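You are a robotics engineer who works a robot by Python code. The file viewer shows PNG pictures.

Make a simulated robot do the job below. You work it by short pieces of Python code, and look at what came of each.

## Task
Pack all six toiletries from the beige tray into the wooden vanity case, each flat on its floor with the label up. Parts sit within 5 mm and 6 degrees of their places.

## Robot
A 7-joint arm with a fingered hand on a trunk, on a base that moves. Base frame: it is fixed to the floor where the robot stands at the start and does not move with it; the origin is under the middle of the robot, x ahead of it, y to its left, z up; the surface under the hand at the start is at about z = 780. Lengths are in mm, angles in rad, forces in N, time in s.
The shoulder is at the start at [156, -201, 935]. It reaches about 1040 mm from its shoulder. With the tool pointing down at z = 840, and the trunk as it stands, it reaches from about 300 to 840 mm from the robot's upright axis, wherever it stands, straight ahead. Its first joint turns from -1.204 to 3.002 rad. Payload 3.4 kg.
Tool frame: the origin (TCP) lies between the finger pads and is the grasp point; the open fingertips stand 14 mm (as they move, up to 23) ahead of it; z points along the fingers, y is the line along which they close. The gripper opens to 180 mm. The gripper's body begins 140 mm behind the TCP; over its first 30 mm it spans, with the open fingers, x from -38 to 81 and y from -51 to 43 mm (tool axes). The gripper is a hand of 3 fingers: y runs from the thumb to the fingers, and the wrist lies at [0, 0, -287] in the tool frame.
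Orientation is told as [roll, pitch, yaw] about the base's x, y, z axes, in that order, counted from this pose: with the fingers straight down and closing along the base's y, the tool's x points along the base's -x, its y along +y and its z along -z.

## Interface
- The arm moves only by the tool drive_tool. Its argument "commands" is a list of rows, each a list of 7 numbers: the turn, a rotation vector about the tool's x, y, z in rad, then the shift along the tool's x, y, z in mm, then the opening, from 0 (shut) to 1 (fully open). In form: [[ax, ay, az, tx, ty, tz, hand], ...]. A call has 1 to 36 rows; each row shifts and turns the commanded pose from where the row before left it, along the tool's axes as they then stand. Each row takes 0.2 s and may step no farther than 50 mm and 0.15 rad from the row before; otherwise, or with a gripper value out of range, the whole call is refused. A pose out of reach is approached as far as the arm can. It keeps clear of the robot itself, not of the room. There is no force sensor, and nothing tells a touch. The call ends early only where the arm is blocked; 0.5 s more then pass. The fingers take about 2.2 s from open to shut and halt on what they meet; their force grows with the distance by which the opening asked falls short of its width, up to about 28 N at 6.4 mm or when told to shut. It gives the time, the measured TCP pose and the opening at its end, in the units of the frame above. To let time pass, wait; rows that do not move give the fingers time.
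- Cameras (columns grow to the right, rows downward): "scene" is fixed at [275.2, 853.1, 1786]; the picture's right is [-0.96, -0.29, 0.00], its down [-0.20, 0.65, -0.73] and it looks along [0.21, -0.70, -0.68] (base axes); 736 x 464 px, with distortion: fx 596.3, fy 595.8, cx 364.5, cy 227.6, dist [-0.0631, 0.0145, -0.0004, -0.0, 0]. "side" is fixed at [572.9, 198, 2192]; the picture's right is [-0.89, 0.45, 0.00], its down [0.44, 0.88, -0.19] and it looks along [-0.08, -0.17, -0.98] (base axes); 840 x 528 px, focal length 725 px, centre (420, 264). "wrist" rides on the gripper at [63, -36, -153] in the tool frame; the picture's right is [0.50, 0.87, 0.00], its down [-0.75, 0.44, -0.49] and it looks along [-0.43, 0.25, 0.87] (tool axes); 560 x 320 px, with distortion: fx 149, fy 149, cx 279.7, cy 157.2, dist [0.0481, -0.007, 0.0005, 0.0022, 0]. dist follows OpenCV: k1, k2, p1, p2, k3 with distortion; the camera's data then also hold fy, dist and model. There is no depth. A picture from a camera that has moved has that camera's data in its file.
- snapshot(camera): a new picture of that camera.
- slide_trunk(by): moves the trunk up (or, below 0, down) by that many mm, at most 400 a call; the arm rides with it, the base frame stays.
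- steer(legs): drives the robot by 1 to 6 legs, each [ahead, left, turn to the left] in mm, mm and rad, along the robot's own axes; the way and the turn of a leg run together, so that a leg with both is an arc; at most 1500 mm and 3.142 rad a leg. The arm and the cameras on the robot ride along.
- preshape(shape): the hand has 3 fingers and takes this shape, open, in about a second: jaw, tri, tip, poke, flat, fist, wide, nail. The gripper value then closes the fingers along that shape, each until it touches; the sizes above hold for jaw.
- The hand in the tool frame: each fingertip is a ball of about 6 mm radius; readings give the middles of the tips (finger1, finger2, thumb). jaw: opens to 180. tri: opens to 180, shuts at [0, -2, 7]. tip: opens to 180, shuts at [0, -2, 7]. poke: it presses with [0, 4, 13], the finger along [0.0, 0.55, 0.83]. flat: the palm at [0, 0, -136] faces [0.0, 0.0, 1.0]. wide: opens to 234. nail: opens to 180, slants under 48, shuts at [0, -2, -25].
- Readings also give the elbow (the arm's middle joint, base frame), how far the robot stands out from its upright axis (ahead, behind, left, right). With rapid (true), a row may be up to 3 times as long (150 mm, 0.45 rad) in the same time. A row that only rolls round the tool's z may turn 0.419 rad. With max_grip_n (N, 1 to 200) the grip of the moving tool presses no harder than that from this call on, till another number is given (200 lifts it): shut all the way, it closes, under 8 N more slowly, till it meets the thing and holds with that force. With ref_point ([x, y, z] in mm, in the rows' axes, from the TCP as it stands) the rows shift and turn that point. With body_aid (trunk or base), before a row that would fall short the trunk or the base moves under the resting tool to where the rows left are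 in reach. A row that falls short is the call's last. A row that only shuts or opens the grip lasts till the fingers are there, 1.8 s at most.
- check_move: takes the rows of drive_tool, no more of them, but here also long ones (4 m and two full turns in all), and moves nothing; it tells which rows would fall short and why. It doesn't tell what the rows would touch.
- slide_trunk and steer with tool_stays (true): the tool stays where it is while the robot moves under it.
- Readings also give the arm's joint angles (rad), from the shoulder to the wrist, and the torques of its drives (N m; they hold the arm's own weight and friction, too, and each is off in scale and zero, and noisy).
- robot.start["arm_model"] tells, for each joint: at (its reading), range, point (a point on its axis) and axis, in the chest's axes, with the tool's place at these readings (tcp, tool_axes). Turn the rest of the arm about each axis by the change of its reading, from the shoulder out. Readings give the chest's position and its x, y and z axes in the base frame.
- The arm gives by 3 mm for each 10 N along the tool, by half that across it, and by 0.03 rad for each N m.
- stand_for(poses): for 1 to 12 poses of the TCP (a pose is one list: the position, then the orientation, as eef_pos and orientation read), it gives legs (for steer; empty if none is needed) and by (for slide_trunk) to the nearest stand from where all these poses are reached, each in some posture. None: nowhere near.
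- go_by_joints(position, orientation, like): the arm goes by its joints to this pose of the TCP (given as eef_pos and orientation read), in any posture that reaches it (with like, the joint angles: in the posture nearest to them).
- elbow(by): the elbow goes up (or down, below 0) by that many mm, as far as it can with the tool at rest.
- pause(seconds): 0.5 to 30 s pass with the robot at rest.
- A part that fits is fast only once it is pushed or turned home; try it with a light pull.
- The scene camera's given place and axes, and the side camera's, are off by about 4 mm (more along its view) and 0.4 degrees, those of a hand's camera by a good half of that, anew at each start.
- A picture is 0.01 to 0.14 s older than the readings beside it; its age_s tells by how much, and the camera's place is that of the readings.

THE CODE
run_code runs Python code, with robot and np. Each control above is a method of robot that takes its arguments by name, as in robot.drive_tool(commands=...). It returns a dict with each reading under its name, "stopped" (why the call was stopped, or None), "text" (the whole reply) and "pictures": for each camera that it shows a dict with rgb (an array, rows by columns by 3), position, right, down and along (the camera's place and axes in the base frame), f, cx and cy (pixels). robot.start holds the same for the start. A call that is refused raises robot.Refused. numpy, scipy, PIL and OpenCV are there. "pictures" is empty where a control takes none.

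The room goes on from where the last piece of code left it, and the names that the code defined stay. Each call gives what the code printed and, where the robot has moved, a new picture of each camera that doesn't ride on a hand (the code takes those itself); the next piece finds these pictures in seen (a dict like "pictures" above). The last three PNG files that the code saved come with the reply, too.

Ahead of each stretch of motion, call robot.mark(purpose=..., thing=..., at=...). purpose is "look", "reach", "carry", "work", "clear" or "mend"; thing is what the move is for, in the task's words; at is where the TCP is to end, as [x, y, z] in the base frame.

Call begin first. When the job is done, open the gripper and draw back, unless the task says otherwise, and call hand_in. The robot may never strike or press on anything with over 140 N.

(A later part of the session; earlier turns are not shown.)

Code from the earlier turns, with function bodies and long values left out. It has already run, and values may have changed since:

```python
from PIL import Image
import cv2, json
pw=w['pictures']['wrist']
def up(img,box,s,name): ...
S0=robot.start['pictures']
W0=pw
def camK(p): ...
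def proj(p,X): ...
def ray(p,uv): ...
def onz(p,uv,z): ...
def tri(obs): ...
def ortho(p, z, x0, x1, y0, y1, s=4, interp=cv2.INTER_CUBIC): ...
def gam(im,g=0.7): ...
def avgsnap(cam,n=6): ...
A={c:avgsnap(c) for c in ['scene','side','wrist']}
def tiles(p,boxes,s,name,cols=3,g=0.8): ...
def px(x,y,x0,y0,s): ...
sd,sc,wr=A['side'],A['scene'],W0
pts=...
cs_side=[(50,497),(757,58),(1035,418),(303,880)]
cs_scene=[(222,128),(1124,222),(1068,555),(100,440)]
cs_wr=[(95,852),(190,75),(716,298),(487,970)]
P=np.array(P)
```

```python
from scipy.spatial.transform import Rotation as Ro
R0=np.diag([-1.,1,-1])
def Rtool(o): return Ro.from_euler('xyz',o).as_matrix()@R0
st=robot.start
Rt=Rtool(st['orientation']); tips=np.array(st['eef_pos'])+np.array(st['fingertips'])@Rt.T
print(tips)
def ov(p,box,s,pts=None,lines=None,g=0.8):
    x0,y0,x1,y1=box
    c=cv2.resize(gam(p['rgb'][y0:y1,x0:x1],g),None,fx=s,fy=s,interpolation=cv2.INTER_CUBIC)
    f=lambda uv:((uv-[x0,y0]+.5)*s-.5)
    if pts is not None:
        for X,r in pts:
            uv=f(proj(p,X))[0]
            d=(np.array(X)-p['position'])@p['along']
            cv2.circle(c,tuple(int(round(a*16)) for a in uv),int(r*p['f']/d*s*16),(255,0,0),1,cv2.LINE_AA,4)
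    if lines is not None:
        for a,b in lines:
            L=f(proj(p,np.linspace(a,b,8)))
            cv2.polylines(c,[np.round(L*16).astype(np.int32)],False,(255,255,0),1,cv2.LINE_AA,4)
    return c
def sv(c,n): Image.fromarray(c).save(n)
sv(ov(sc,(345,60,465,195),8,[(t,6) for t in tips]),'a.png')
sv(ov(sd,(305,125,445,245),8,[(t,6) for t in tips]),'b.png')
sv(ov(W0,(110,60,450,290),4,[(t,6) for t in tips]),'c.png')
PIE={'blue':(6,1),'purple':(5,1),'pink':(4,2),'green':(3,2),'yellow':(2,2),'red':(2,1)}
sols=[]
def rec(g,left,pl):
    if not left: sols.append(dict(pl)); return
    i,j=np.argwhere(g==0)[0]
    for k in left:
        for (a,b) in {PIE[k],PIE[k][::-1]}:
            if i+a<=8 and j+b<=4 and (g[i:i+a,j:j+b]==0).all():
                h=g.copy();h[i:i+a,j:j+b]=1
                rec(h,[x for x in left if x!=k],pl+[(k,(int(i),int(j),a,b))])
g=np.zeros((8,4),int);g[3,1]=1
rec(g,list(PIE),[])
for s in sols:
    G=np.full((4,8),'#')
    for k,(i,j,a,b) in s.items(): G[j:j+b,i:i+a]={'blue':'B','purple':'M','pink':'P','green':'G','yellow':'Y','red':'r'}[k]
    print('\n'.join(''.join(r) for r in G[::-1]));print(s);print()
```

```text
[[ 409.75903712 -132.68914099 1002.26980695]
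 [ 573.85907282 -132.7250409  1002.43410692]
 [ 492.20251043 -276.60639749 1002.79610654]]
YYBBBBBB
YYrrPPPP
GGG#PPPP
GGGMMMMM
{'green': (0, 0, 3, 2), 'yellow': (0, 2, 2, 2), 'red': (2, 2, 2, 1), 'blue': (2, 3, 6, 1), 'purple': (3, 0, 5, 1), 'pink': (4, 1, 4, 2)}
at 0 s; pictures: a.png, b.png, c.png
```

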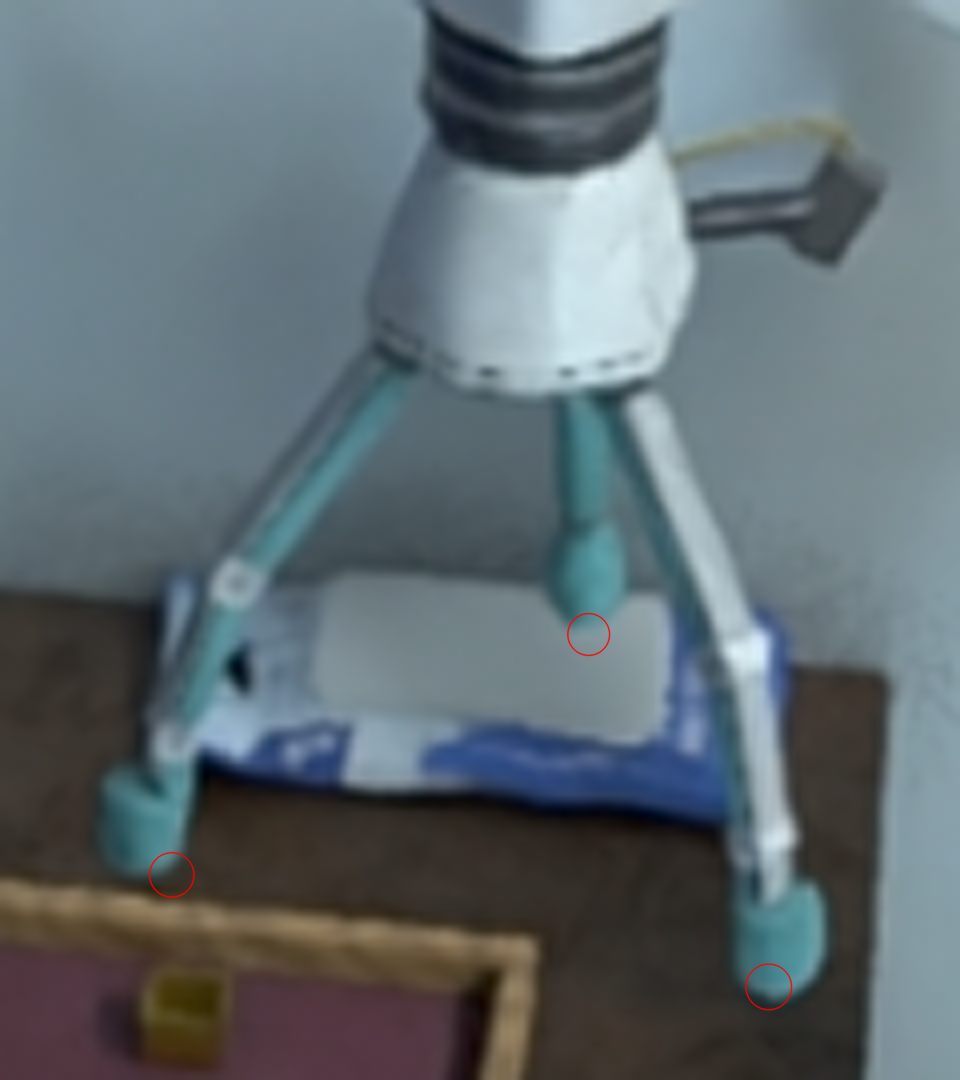

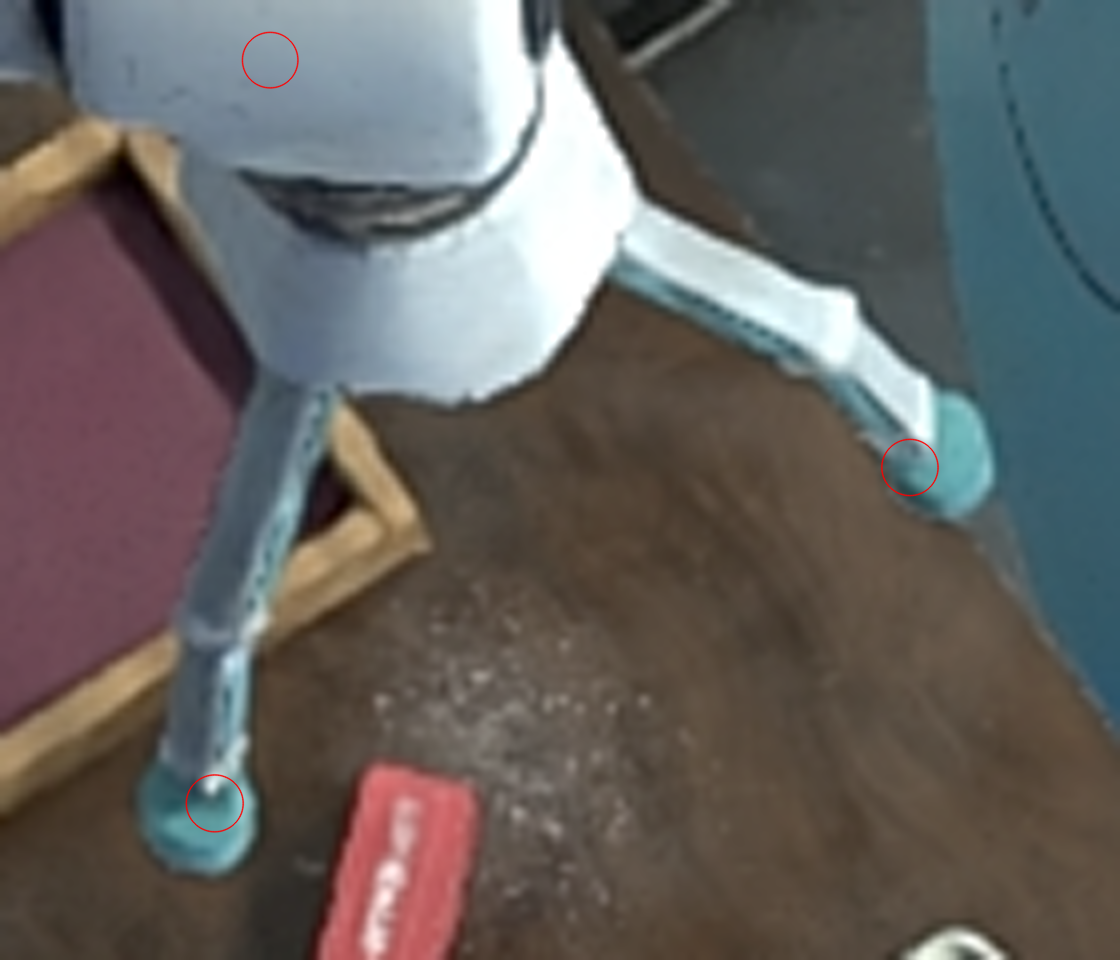

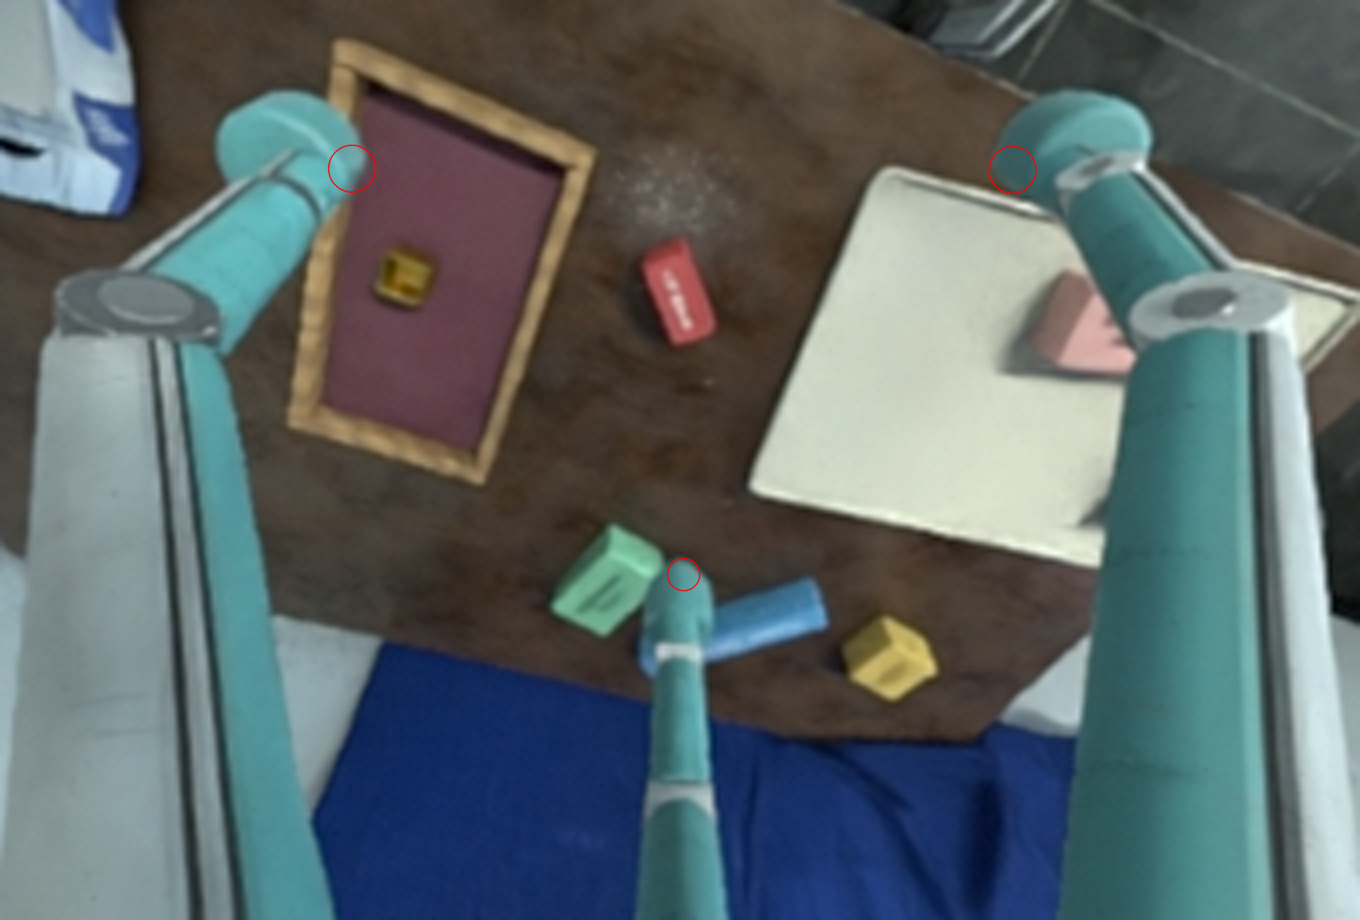

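```python
from scipy.optimize import least_squares
from scipy.ndimage import map_coordinates
def lin(im): 
    x=im/255.; return np.where(x<=0.04045,x/12.92,((x+0.055)/1.055)**2.4)
def rz(a): c,s=np.cos(a),np.sin(a); return np.array([[c,-s,0],[s,c,0],[0,0,1.]])
def camadj(p,d):
    # d: 3 shift (camera axes), 3 rot (camera axes)
    K,di,R,C=camK(p); q=dict(p)
    R2=Ro.from_rotvec(d[3:6]).as_matrix().T@R
    q['right'],q['down'],q['along']=R2; q['position']=C+R.T@np.array(d[:3]); return q
SG=[(i,j,k) for i in(-1,1) for j in(-1,1) for k in(-1,1)]
def box_edges():
    E=[]
    for ax in range(3):
        o=[a for a in range(3) if a!=ax]
        for s1 in(-1,1):
            for s2 in(-1,1):
                E.append((ax,o[0],s1,o[1],s2))
    return E
BE=box_edges()
def edge_pts(c,R,h,rho,e,t,C):
    # silhouette points on a rounded box; returns points and edge dir
    ax,a1,s1,a2,s2=e
    P=np.zeros((len(t),3)); P[:,ax]=t*(h[ax]-rho); P[:,a1]=s1*(h[a1]-rho); P[:,a2]=s2*(h[a2]-rho)
    P=c+P@R.T; d=R[:,ax]
    n=np.cross(d,P-C); n/=np.linalg.norm(n,axis=1)[:,None]
    out=s1*R[:,a1]+s2*R[:,a2]
    n*=np.sign(n@out)[:,None]
    return P+rho*n,d,n
def is_sil(c,R,h,e,C):
    ax,a1,s1,a2,s2=e; Cl=R.T@(C-c)
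    return (s1*Cl[a1]>h[a1])!=(s2*Cl[a2]>h[a2])
def raybox(C,P,c,R,h):
    # is segment C->P blocked by box
    o=R.T@(C-c); D=(P-C)@R
    with np.errstate(divide='ignore',invalid='ignore'):
        t1=(-h-o)/D; t2=(h-o)/D
    tn=np.minimum(t1,t2).max(1); tf=np.maximum(t1,t2).min(1)
    return (tn<tf)&(tn<1)&(tf>0)
def measure(img,uv,n,rng=2.5,half=1.6,minc=0.02,tang=None):
    # find edge along n near uv: returns offset, contrast
    s=np.arange(-rng-half-1,rng+half+1.01,0.25)
    t=np.c_[-n[:,1],n[:,0]]
    prof=0
    for a in(-.7,0,.7):
        Q=uv[:,None,:]+s[None,:,None]*n[:,None,:]+a*t[:,None,:]
        prof=prof+np.stack([map_coordinates(img[...,k],[Q[...,1],Q[...,0]],order=1,mode='nearest') for k in range(3)],-1)/3
    off=np.full(len(uv),np.nan); con=np.zeros(len(uv))
    hk=int(round(half/0.25))
    for i in range(len(uv)):
        p=prof[i]; ps=np.sqrt(np.maximum(p,0))
        g=np.linalg.norm(ps[4:]-ps[:-4],axis=1); sg=s[2:-2]
        g=g*np.exp(-0.5*(sg/(rng*1.2))**2)*(np.abs(sg)<=rng)
        j=np.argmax(g)+2
        if j-hk-1<0 or j+hk+2>len(s): continue
        a=p[j-hk-1:j-hk+2].mean(0); b=p[j+hk-1:j+hk+2].mean(0)
        dd=b-a; nn=dd@dd
        con[i]=np.linalg.norm(np.sqrt(np.maximum(a,0))-np.sqrt(np.maximum(b,0)))
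        if con[i]<minc: continue
        f=(p[j-hk:j+hk+1]-a)@dd/nn
        k=np.where((f[:-1]<.5)&(f[1:]>=.5))[0]
        if len(k)==0: continue
        k=k[np.argmin(np.abs(k-hk))]
        off[i]=s[j-hk+k]+0.25*(.5-f[k])/(f[k+1]-f[k])
    return off,con
# look at edge profiles to learn the blur
for nm,p,uv,n in [('side blue',sd,(280,375.5),(0.14,-.99)),('side purple',sd,(480,399),(0.68,0.73)),('scene purple',sc,(360,375.5),(0,1)),('scene blue',sc,(255,263),(0.75,-0.66)),('wrist red',W0,(286,131),(0.93,-0.36))]:
    s=np.arange(-5,5.1,1); Q=np.array(uv)+s[:,None]*np.array(n)
    print(nm); print(np.stack([map_coordinates(p['rgb'][...,k].astype(float),[Q[:,1],Q[:,0]],order=1) for k in range(3)]).round())
sv(np.hstack([ortho(sd,829,380,900,-380,300,1.6)]),'a.png')
for pose in [[754,194,830,0,0,0],[792,51,830,0,0,0],[794,-68,830,0,0,0],[468,227,830,0,0,0],[420,120,830,0,0,0],[690,-300,840,0,0,0]]:
    print(pose,robot.stand_for(poses=[pose])['text'])
```

```text
side blue
[[ 71.  79.  78.  45.  28.  43.  48.  48.  49.  51.  52.]
 [136. 143. 131.  75.  35.  38.  40.  39.  40.  42.  43.]
 [187. 194. 173.  99.  41.  33.  32.  31.  31.  33.  35.]]
side purple
[[106.  83.  86.  81.  79. 138. 192. 189. 184. 184. 194.]
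 [108.  84.  87.  82.  82. 142. 196. 193. 187. 188. 198.]
 [135. 125. 133. 126. 116. 159. 195. 182. 172. 172. 181.]]
scene purple
[[ 46.  48.  48.  47.  50.  74. 113. 132. 132. 130. 132.]
 [ 50.  50.  50.  49.  52.  78. 118. 138. 138. 136. 138.]
 [ 86.  86.  83.  78.  73.  88. 116. 128. 127. 124. 127.]]
scene blue
[[ 91.  93.  71.  60.  60.  50.  31.  31.  37.  38.  39.]
 [133. 136. 117. 109. 104.  82.  45.  34.  34.  35.  36.]
 [170. 172. 154. 148. 141. 110.  59.  36.  32.  31.  32.]]
wrist red
[[163. 166. 160. 145. 110.  68.  55.  53.  51.  49.  50.]
 [ 69.  66.  65.  63.  51.  32.  32.  37.  37.  35.  35.]
 [ 69.  66.  64.  62.  48.  26.  24.  28.  28.  25.  25.]]
[754, 194, 830, 0, 0, 0] legs: [[150.0, 75.0, 0.0]]
by: 0.0
[792, 51, 830, 0, 0, 0] legs: [[150.0, 0.0, 0.0]]
by: 0.0
[794, -68, 830, 0, 0, 0] legs: [[75.0, 0.0, 0.0]]
by: 0.0
[468, 227, 830, 0, 0, 0] legs: []
by: 0.0
[420, 120, 830, 0, 0, 0] legs: []
by: 0.0
[690, -300, 840, 0, 0, 0] legs: []
by: 0.0
at 0 s; pictures: scene, side, a.png
```

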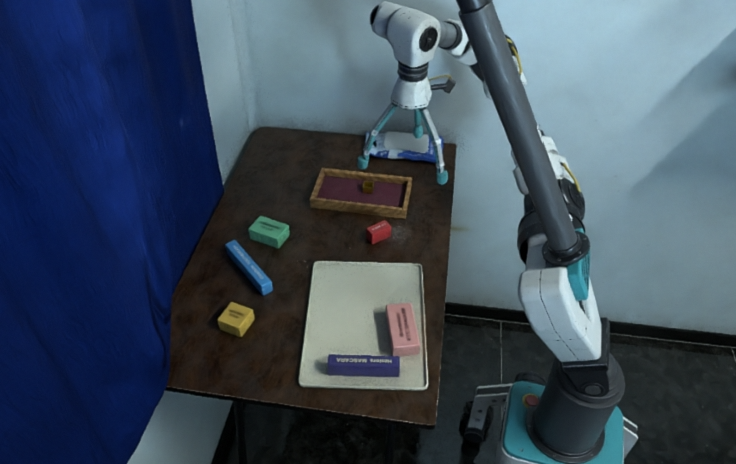

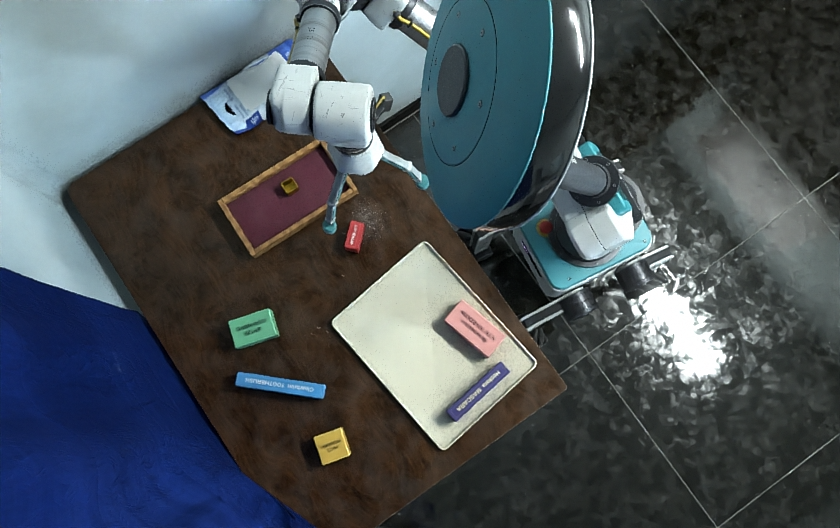

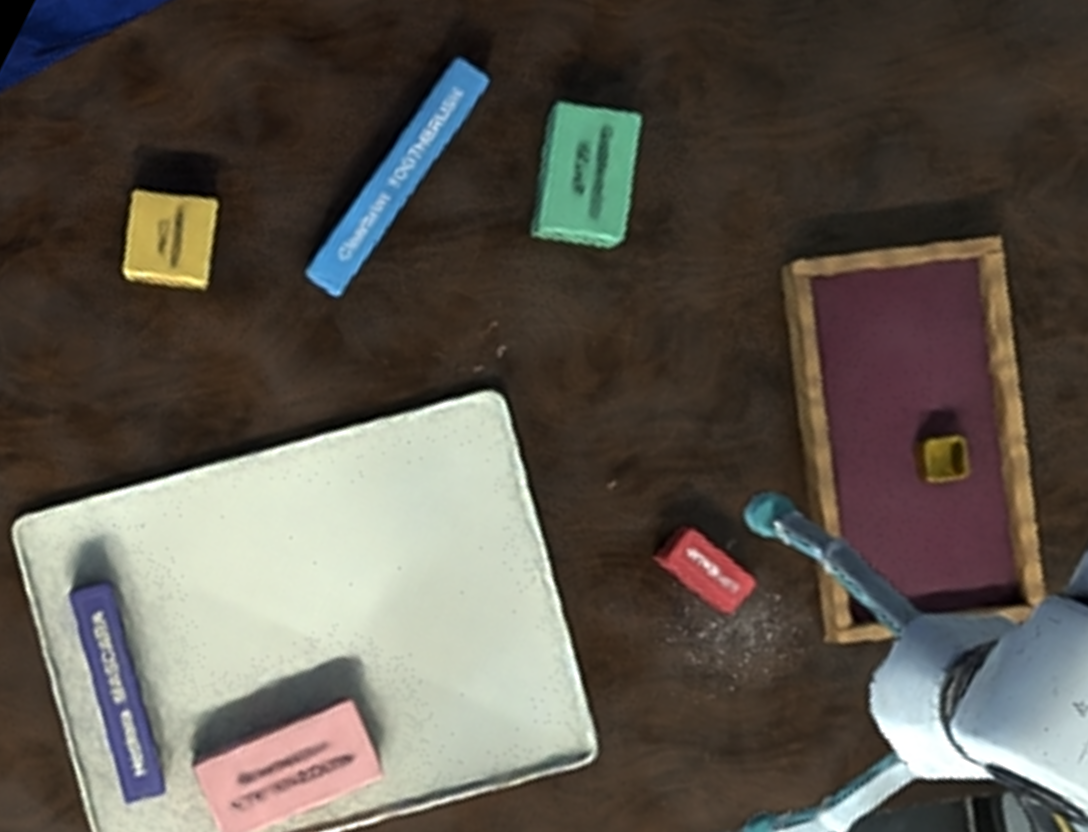

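```python
import copy
NAMES=['green','blue','pink','yellow','purple','red']
# parameter store
PR={}; SIG={}; P0={}
def addp(k,v,s): PR[k]=np.array(v,float); P0[k]=np.array(v,float); SIG[k]=np.array(s,float)*np.ones(len(v))
addp('cam_scene',[0]*6,[4,4,6,.007,.007,.007]); addp('cam_side',[0]*6,[4,4,6,.007,.007,.007]); addp('cam_wrist',[0]*6,[2.5,2.5,3,.0045,.0045,.0045])
addp('zt',[790],30); addp('ztray',[4],5); addp('rho',[1.5],0.5)
addp('bias_scene',[0],.3);addp('bias_side',[0],.3);addp('bias_wrist',[0],.3)
init={'green':(794.4,-68.4,np.arctan2(-12.6,80.5),80,53),'blue':(792.4,51.2,np.arctan2(-93,133.5),162,26),'pink':(419.5,120.6,np.arctan2(-97.8,41.3),107,53),
'yellow':(753.7,194.1,np.arctan2(-6.5,53),53,53),'purple':(468.3,227.5,np.arctan2(35.3,130.7),135,26),'red':(544.2,-142.3,np.arctan2(42,34),53,26)}
for k,v in init.items():
    addp('pose_'+k,v[:3],[50,50,1]); addp('size_'+k,[v[3],v[4],39],20)
addp('pose_case',[626.7,-274.2,np.radians(7.2)],[50,50,1]); addp('size_case',[238,134,37,9,8],20) # L,W,H,wall,floor
addp('holder',[-14,-13.7,26,41],20)
def boxgeo(PR,k,key=None):
    x,y,a=PR[key or 'pose_'+k]; L,W,H=PR['size_'+k]
    if key and key.startswith('in_'): z0=PR['zt'][0]+PR['size_case'][4]
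    else: z0=PR['zt'][0]+(PR['ztray'][0] if k in('pink','purple') else 0)
    return np.array([x,y,z0+H/2]),rz(a),np.array([L,W,H])/2
def casegeo(PR):
    x,y,a=PR['pose_case'];L,W,H,t,fl=PR['size_case'];z0=PR['zt'][0];R=rz(a)
    outer=(np.array([x,y,z0+H/2]),R,np.array([L,W,H])/2)
    inner=(np.array([x,y,z0+(H+fl)/2]),R,np.array([L-2*t,W-2*t,H-fl])/2)
    hu,hv,hs,hh=PR['holder']
    hold=(np.array([x,y,z0+(hh+fl)/2])+R@[hu,hv,0],R,np.array([hs,hs,hh-fl])/2)
    return outer,inner,hold
def geo(PR,obj):
    if obj=='outer': return casegeo(PR)[0]+(0.5,)
    if obj=='inner': return casegeo(PR)[1]+(0.,)
    if obj=='holder': return casegeo(PR)[2]+(1.,)
    if obj.startswith('in_'): return boxgeo(PR,obj[3:].split('#')[0],obj)+(PR['rho'][0],)
    return boxgeo(PR,obj)+(PR['rho'][0],)
def vcam(PR,V):
    p=camadj(V['p'],PR['cam_'+V['cam']])
    if V.get('own'): p=camadj(p,PR[V['own']])
    return p
def fingermask(V):
    return V.get('mask')
def collect(PR,V,rng=2.5,step=2.0):
    p=vcam(PR,V); C=p['position']; img=V['img']; H_,W_=img.shape[:2]
    G={o:geo(PR,o) for o in V['objs']}; obs=[]
    walls=[]
    if 'outer' in G:
        c,R,h,_=G['outer']; t=PR['size_case'][3]
        for ax in(0,1):
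            for s in(-1,1):
                hh=h.copy();hh[ax]=t/2; cc=c+R[:,ax]*s*(h[ax]-t/2); walls.append((cc,R,hh-0.3))
    for o,(c,R,h,rho) in G.items():
        if o in V.get('skip',()): continue
        for e in BE:
            ax,a1,s1,a2,s2=e
            if o=='inner':
                if ax==2: continue
                Cl=R.T@(C-c); seen_wall=(s1*Cl[a1]<h[a1])
                if seen_wall and s2==1: continue
                if (not seen_wall) and s2==-1: continue
            elif not is_sil(c,R,h,e,C): continue
            ends=proj(p,edge_pts(c,R,h,rho,e,np.array([-1,1.]),C)[0]); ln=np.linalg.norm(ends[1]-ends[0])
            if ln<6 or ln>2000: continue
            m=1-2*2.2/ln; n=int(min(max(2,ln*m/step),40))
            t=np.linspace(-m,m,n)
            P,d,nn=edge_pts(c,R,h,rho,e,t,C)
            if ((P-C)@p['along']).min()<30: continue
            uv=proj(p,P); tg=proj(p,P+d*.5)-uv; tg/=np.linalg.norm(tg,axis=1)[:,None]
            nr=np.c_[-tg[:,1],tg[:,0]]; nr*=np.sign(((proj(p,P+nn*.5)-uv)*nr).sum(1))[:,None]
            ok=(uv[:,0]>6)&(uv[:,0]<W_-7)&(uv[:,1]>6)&(uv[:,1]<H_-7)
            for o2,(c2,R2,h2,_) in G.items():
                if o2 in(o,'outer','inner'): continue
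                ok&=~raybox(C,P,c2,R2,h2+(0.5 if (o2.startswith('in_') or o.startswith('in_')) else 2))
            if o!='outer':
                for wl in walls: ok&=~raybox(C,P+(C-P)*1e-3,*wl)
            for wl in V.get('occ',[]): ok&=~raybox(C,P,*wl)
            if V.get('mask') is not None:
                ui=np.clip(np.round(uv).astype(int),0,[W_-1,H_-1]); ok&=~V['mask'][ui[:,1],ui[:,0]]
            if ok.sum()<1: continue
            off,con=measure(img,uv[ok],nr[ok],rng=rng,half=V.get('half',1.6),minc=0.05)
            g=np.isfinite(off)
            if g.sum()<1: continue
            U=uv[ok][g]+off[g,None]*nr[ok][g]; N=nr[ok][g]
            lum=lambda Q: map_coordinates(img.mean(2),[Q[:,1],Q[:,0]],order=1)
            li,lo=lum(U-2*N),lum(U+2*N)
            obs.append(dict(o=o,e=e,t=t[ok][g],uv=U,n=N,con=con[g],sg=(li-lo)/(li+lo+1e-6)))
    return obs
def resid(PR,V,obs):
    p=vcam(PR,V);C=p['position'];out=[];G={}
    Ps=[]
    for ob in obs:
        if ob['o'] not in G: G[ob['o']]=geo(PR,ob['o'])
        c,R,h,rho=G[ob['o']]
        Ps.append(edge_pts(c,R,h,rho,ob['e'],ob['t'],C)[0])
    if not Ps: return np.zeros(0)
    uv=proj(p,np.vstack(Ps))
    U=np.vstack([o['uv'] for o in obs]);N=np.vstack([o['n'] for o in obs]);sg=np.concatenate([o['sg'] for o in obs])
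    return ((U-uv)*N).sum(1)-PR['bias_'+V['cam']][0]*sg
def solve(PR,views,free,rngs=(4,2.5,1.5),verbose=True,extra=None):
    for rng in rngs:
        OB=[collect(PR,V,rng) for V in views]
        Wt=[np.concatenate([np.minimum(1,o['con']/0.15)*min(1,np.sqrt(6/len(o['t']))) for o in ob])/V.get('sig',0.25) if ob else np.zeros(0) for ob,V in zip(OB,views)]
        def un(x):
            Q=dict(PR);i=0
            for k in free: Q[k]=x[i:i+len(PR[k])];i+=len(PR[k])
            return Q
        fs=0.25 if rng<2 else 0.6
        def f(x):
            Q=un(x); r=[]
            for V,ob,w in zip(views,OB,Wt):
                e=resid(Q,V,ob); e=np.sign(e)*fs*np.sqrt(np.log1p((e/fs)**2))*1.0 if rng<3 else np.sign(e)*np.sqrt(2*(np.sqrt(1+e*e)-1))
                r.append(e*w)
            r+= [(Q[k]-P0[k])/SIG[k] for k in free]
            if extra: r.append(np.atleast_1d(extra(Q)))
            return np.concatenate(r)
        x0=np.concatenate([PR[k] for k in free]); xs=np.concatenate([np.minimum(SIG[k],np.where(SIG[k]<=1,0.01,1)) for k in free])
        s=least_squares(f,x0,x_scale=xs,max_nfev=15)
        PR.update({k:v.copy() for k,v in un(s.x).items()})
    cov=np.linalg.inv(s.jac.T@s.jac); sdv=np.sqrt(np.diag(cov));i=0
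    if verbose:
        for k in free:
            n=len(PR[k]); print(k,np.round(PR[k],4 if k.startswith(('cam','pose','in_','own','hand')) else 2),'+-',np.round(sdv[i:i+n],3));i+=n
        for V,ob in zip(views,OB):
            e=resid(PR,V,ob); print(V['cam'],V.get('name',''),len(e),'med',np.median(np.abs(e)).round(3))
    return OB
def drawfit(PR,V,obs,box,s,g=0.8):
    p=vcam(PR,V);C=p['position'];L=[]
    for o in V['objs']:
        c,R,h,rho=geo(PR,o)
        for e in BE:
            if o=='inner' or is_sil(c,R,h,e,C) or (e[0]!=2 and e[4]==1):
                P=edge_pts(c,R,h,rho if is_sil(c,R,h,e,C) else 0,e,np.array([-1,1.]),C)[0]
                if ((P-C)@p['along']).min()>30: L.append((P[0],P[1]))
    c=ov(p,box,s,lines=L,g=g)
    for ob in obs or []:
        for u in ob['uv']:
            q=(u-box[:2]+.5)*s-.5; cv2.circle(c,(int(round(q[0])),int(round(q[1]))),1,(255,0,0),-1)
    return c
def polymask(shape,polys):
    m=np.zeros(shape[:2],np.uint8)
    for P in polys: cv2.fillPoly(m,[np.array(P,np.int32)],1)
    return m>0
ALL=NAMES+['outer','inner','holder']
Vsc=dict(cam='scene',p=sc,img=sc['rgb']/255.,objs=ALL)
Vsd=dict(cam='side',p=sd,img=sd['rgb']/255.,objs=ALL,mask=polymask(sd['rgb'].shape,[[(318,135),(385,135),(385,178),(349,178),(340,238),(319,238),(333,172)]]))
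Vw0=dict(cam='wrist',name='w0',p=W0,img=W0['rgb']/255.,objs=[o for o in ALL if o!='purple'],mask=polymask(W0['rgb'].shape,[[(160,78),(200,78),(205,105),(170,155),(110,155)],[(355,80),(402,80),(440,140),(455,319),(370,319),(388,150)],[(268,197),(292,197),(298,319),(262,319)]]))
import time;t0=time.time()
FREE=[k for k in PR]
solve(PR,[Vsc,Vsd],[k for k in FREE if 'wrist' not in k],rngs=(3,2.5),verbose=False)
print(time.time()-t0)
print({k:v.round(2) for k,v in PR.items()})
sv(drawfit(PR,Vsc,None,(200,150,450,400),4),'a.png');sv(drawfit(PR,Vsd,None,(200,130,540,480),3),'b.png');sv(drawfit(PR,Vw0,None,(160,50,420,260),5),'c.png')
```

```text
7.18032169342041
{'cam_scene': array([ 0.3 , -0.1 , -2.31, -0.01,  0.  ,  0.  ]), 'cam_side': array([-0.95, -0.34,  2.12, -0.01,  0.  , -0.  ]), 'cam_wrist': array([0., 0., 0., 0., 0., 0.]), 'zt': array([795.2]), 'ztray': array([3.2]), 'rho': array([1.34]), 'bias_scene': array([-0.14]), 'bias_side': array([-0.13]), 'bias_wrist': array([0.]), 'pose_green': array([ 7.9163e+02, -6.0340e+01, -1.4000e-01]), 'size_green': array([81.04, 53.65, 32.64]), 'pose_blue': array([ 7.9023e+02,  5.8710e+01, -6.1000e-01]), 'size_blue': array([163.61,  26.24,  32.74]), 'pose_pink': array([412.24, 125.82,  -1.18]), 'size_pink': array([107.96,  57.17,  34.07]), 'pose_yellow': array([ 7.5135e+02,  2.0186e+02, -1.2000e-01]), 'size_yellow': array([53.44, 53.69, 32.87]), 'pose_purple': array([4.6624e+02, 2.3399e+02, 2.6000e-01]), 'size_purple': array([136.08,  27.52,  31.73]), 'pose_red': array([ 542.72, -135.92,    0.88]), 'size_red': array([53.73, 26.6 , 32.74]), 'pose_case': array([ 6.2470e+02, -2.6726e+02,  1.2000e-01]), 'size_case': array([241.23, 131.38,  28.17,   9.15,  10.39]), 'holder': array([-12.89, -12.5 ,  23.43,  29.66])}
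at 0 s; pictures: a.png, b.png, c.png
```

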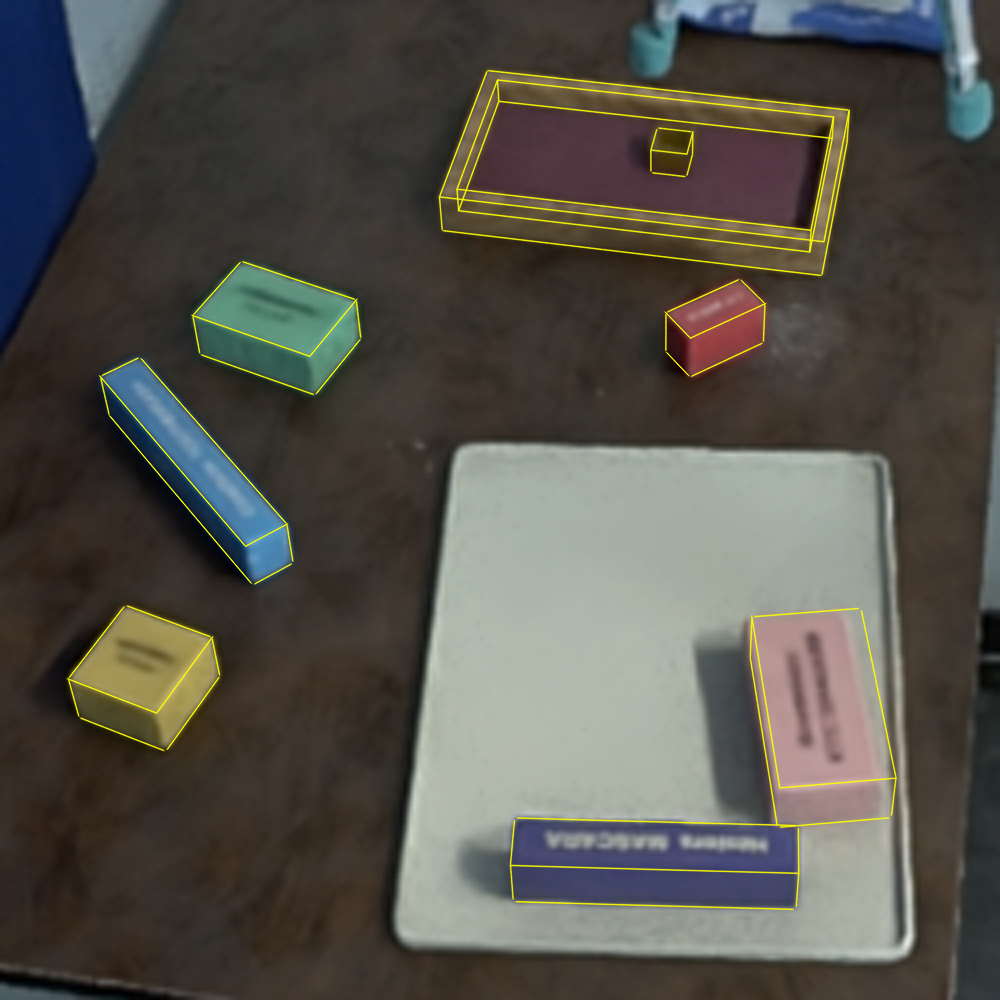

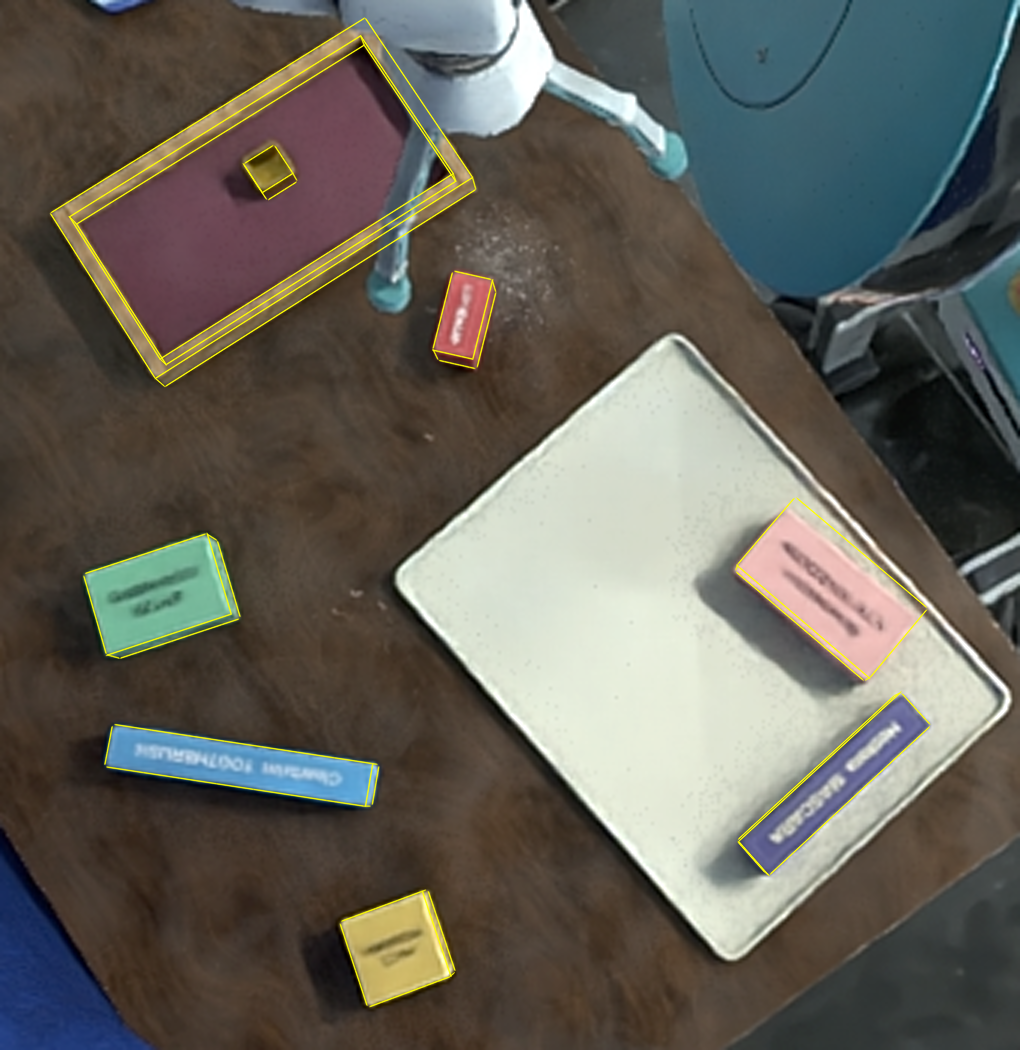

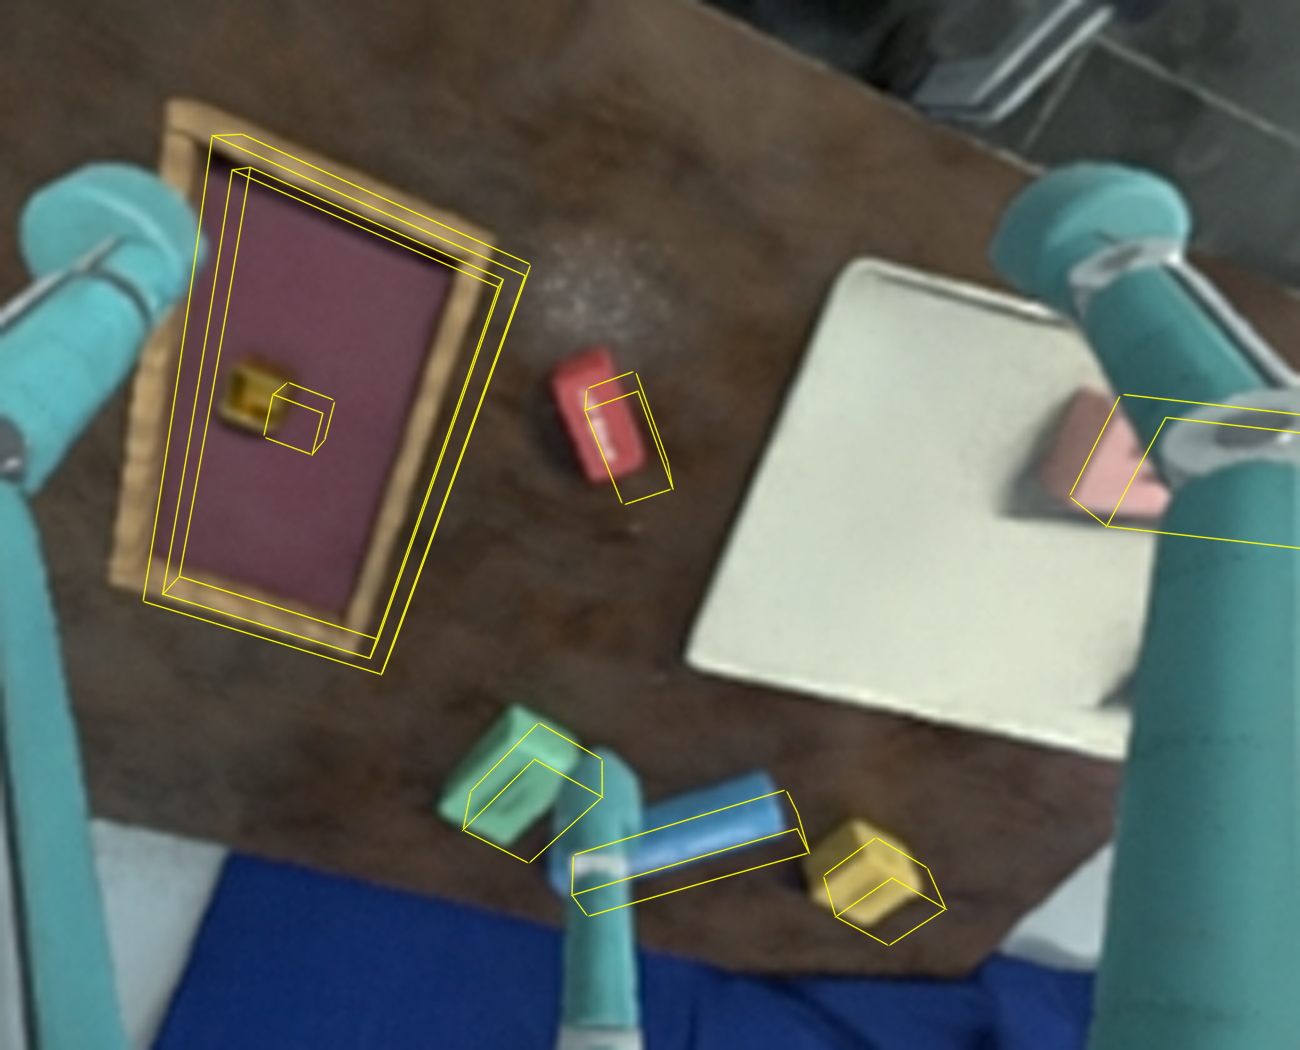

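```python
corr=[]
for k,(a,ao,at,b,bo,bt) in pts.items():
    for u,v in zip(a,b): corr.append({'side':px(u[0]-at[0],u[1]-at[1],*ao,6),'scene':px(v[0]-bt[0],v[1]-bt[1],*bo,6)})
for a,b,c in zip(cs_side,cs_scene,cs_wr): corr.append({'side':px(*a,210,130,7),'scene':px(*b,300,155,10),'wrist':px(*c,170,60,8)})
for a,b,c in zip([(990,632),(1083,652),(1040,840),(942,815)],[(850,650),(912,712),(725,790),(663,730)],[(805,530),(893,498),(955,665),(870,695)]):
    corr.append({'side':px(*a,210,130,7),'scene':px(*b,300,155,10),'wrist':px(*c,170,60,8)})
corr[0]['wrist']=px(440,808,160,50,5); corr[1]['wrist']=px(517,742,160,50,5); corr[3]['wrist']=px(500,847,160,50,5)
corr[15]['wrist']=px(865,925,160,50,5); corr[14]['wrist']=px(925,890,160,50,5)
CAM={'side':sd,'scene':sc,'wrist':W0}
X0=np.array([tri([(CAM[c],u) for c,u in q.items()])[0] for q in corr])
def f(x):
    cams={c:camadj(CAM[c],x[6*i:6*i+6]) for i,c in enumerate(['scene','side','wrist'])}
    X=x[18:].reshape(-1,3); r=[]
    for c in cams:
        I=[i for i,q in enumerate(corr) if c in q]
        r.append(((proj(cams[c],X[I])-np.array([corr[i][c] for i in I]))/0.5).ravel())
    r.append(x[:18]/np.r_[SIG['cam_scene'],SIG['cam_side'],SIG['cam_wrist']])
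    return np.concatenate(r)
s=least_squares(f,np.r_[np.zeros(18),X0.ravel()],x_scale='jac')
print(s.x[:18].reshape(3,6).round(4)); X=s.x[18:].reshape(-1,3); print(X.round(1)); print(s.cost)
for i,c in enumerate(['scene','side','wrist']): PR['cam_'+c]=s.x[6*i:6*i+6].copy()
for i,k in enumerate(list(pts)+['case','red']):
    PR['pose_'+k][:2]=X[4*i:4*i+4,:2].mean(0)
for k in NAMES:
    PR['size_'+k]=np.array([PIE[k][0]*27.4-1.2,PIE[k][1]*27.4-1.2,32.7]); P0['size_'+k]=PR['size_'+k].copy(); SIG['size_'+k]=np.ones(3)*2
    PR['pose_'+k][2]=init[k][2]
PR['zt'][0]=X[[0,1,2,3,4,5,6,7,12,13,14,15,24,25,26,27],2].mean()-33.5
P0['zt'][0]=780;SIG['zt'][0]=4
OB=solve(PR,[Vsc,Vsd,Vw0],FREE,rngs=(2.5,2,1.5))
sv(drawfit(PR,Vsc,OB[0],(200,150,450,400),4),'a.png');sv(drawfit(PR,Vsd,OB[1],(200,130,540,480),3),'b.png');sv(drawfit(PR,Vw0,OB[2],(160,50,420,260),5),'c.png')
```

```text
[[ 3.0049e+00  6.2760e-01  5.1190e-01 -4.0000e-04  3.6000e-03  3.9000e-03]
 [-5.4890e-01  8.8270e-01 -8.6470e-01  5.5000e-03  5.0000e-04  4.2000e-03]
 [-3.8480e-01  6.8400e-01  2.9550e-01 -1.0000e-03  2.5000e-03  1.2000e-03]]
[[ 827.2 -110.5  820.7]
 [ 745.7  -96.3  824.4]
 [ 755.9  -45.2  822.3]
 [ 837.   -58.4  819.7]
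 [ 849.4  -15.5  822.7]
 [ 716.    78.   816.3]
 [ 730.5  101.4  820.5]
 [ 864.8    6.3  820.8]
 [ 411.4   55.1  825.3]
 [ 370.5  153.   820.8]
 [ 418.2  173.9  823.1]
 [ 459.6   74.2  824.1]
 [ 775.4  156.4  820.4]
 [ 721.3  163.3  819.7]
 [ 729.2  216.6  822. ]
 [ 782.1  209.7  820.4]
 [ 401.6  192.4  825.7]
 [ 395.8  215.8  829.2]
 [ 527.3  251.1  827.6]
 [ 534.1  227.1  824.7]
 [ 749.4 -335.7  821.3]
 [ 513.1 -367.8  814.2]
 [ 491.8 -233.3  817.9]
 [ 732.5 -204.   821.9]
 [ 532.6 -182.   821.4]
 [ 512.1 -164.8  821.7]
 [ 546.3 -121.9  825.2]
 [ 567.4 -139.9  824.1]]
35.436652250269624
cam_scene [-0.1756 -0.5712  0.7018 -0.0038  0.0038 -0.0017] +- [2.959e+00 2.405e+00 3.915e+00 1.000e-03 2.000e-03 2.000e-03]
cam_side [-1.7979e+00  6.0850e-01 -7.2200e-02  2.5000e-03  1.1000e-03 -2.0000e-04] +- [3.355e+00 3.293e+00 3.780e+00 3.000e-03 3.000e-03 3.000e-03]
cam_wrist [ 7.7000e-01 -1.6740e+00  2.7944e+00 -7.0000e-03  5.8000e-03  9.0000e-04] +- [2.263e+00 2.176e+00 2.215e+00 2.000e-03 2.000e-03 3.000e-03]
zt [786.31] +- [2.497]
ztray [3.8] +- [0.731]
rho [1.1] +- [0.374]
bias_scene [0.07] +- [0.114]
bias_side [0.1] +- [0.114]
bias_wrist [0.07] +- [0.102]
pose_green [ 7.933933e+02 -7.352870e+01 -1.420000e-01] +- [2.644 2.502 0.006]
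size_green [81.17 53.39 32.64] +- [0.452 0.43  0.557]
pose_blue [ 7.919768e+02  4.662280e+01 -6.148000e-01] +- [2.609 2.476 0.004]
size_blue [164.52  25.85  32.02] +- [0.66  0.381 0.565]
pose_pink [410.9152 114.8521  -1.164 ] +- [2.304 2.25  0.006]
size_pink [108.76  56.84  36.98] +- [0.593 0.521 1.169]
pose_yellow [ 7.526099e+02  1.912182e+02 -1.159000e-01] +- [2.56  2.494 0.007]
size_yellow [53.34 53.57 32.54] +- [0.42  0.382 0.555]
pose_purple [4.650276e+02 2.235580e+02 2.656000e-01] +- [2.336 2.353 0.005]
size_purple [136.6  28.1  31.5] +- [0.554 0.377 0.879]
pose_red [ 542.2424 -149.9002    0.8793] +- [2.406 2.336 0.009]
size_red [53.91 26.51 33.16] +- [0.462 0.375 0.636]
pose_case [ 6.250990e+02 -2.829304e+02  1.218000e-01] +- [2.574 2.552 0.003]
size_case [243.13 132.2   28.6    8.62  10.25] +- [0.827 0.543 0.494 0.272 0.542]
holder [-12.85 -12.84  23.73  30.15] +- [0.291 0.335 0.4   0.938]
scene  507 med 0.12
side  570 med 0.136
wrist w0 318 med 0.116
at 0 s; pictures: a.png, b.png, c.png
```

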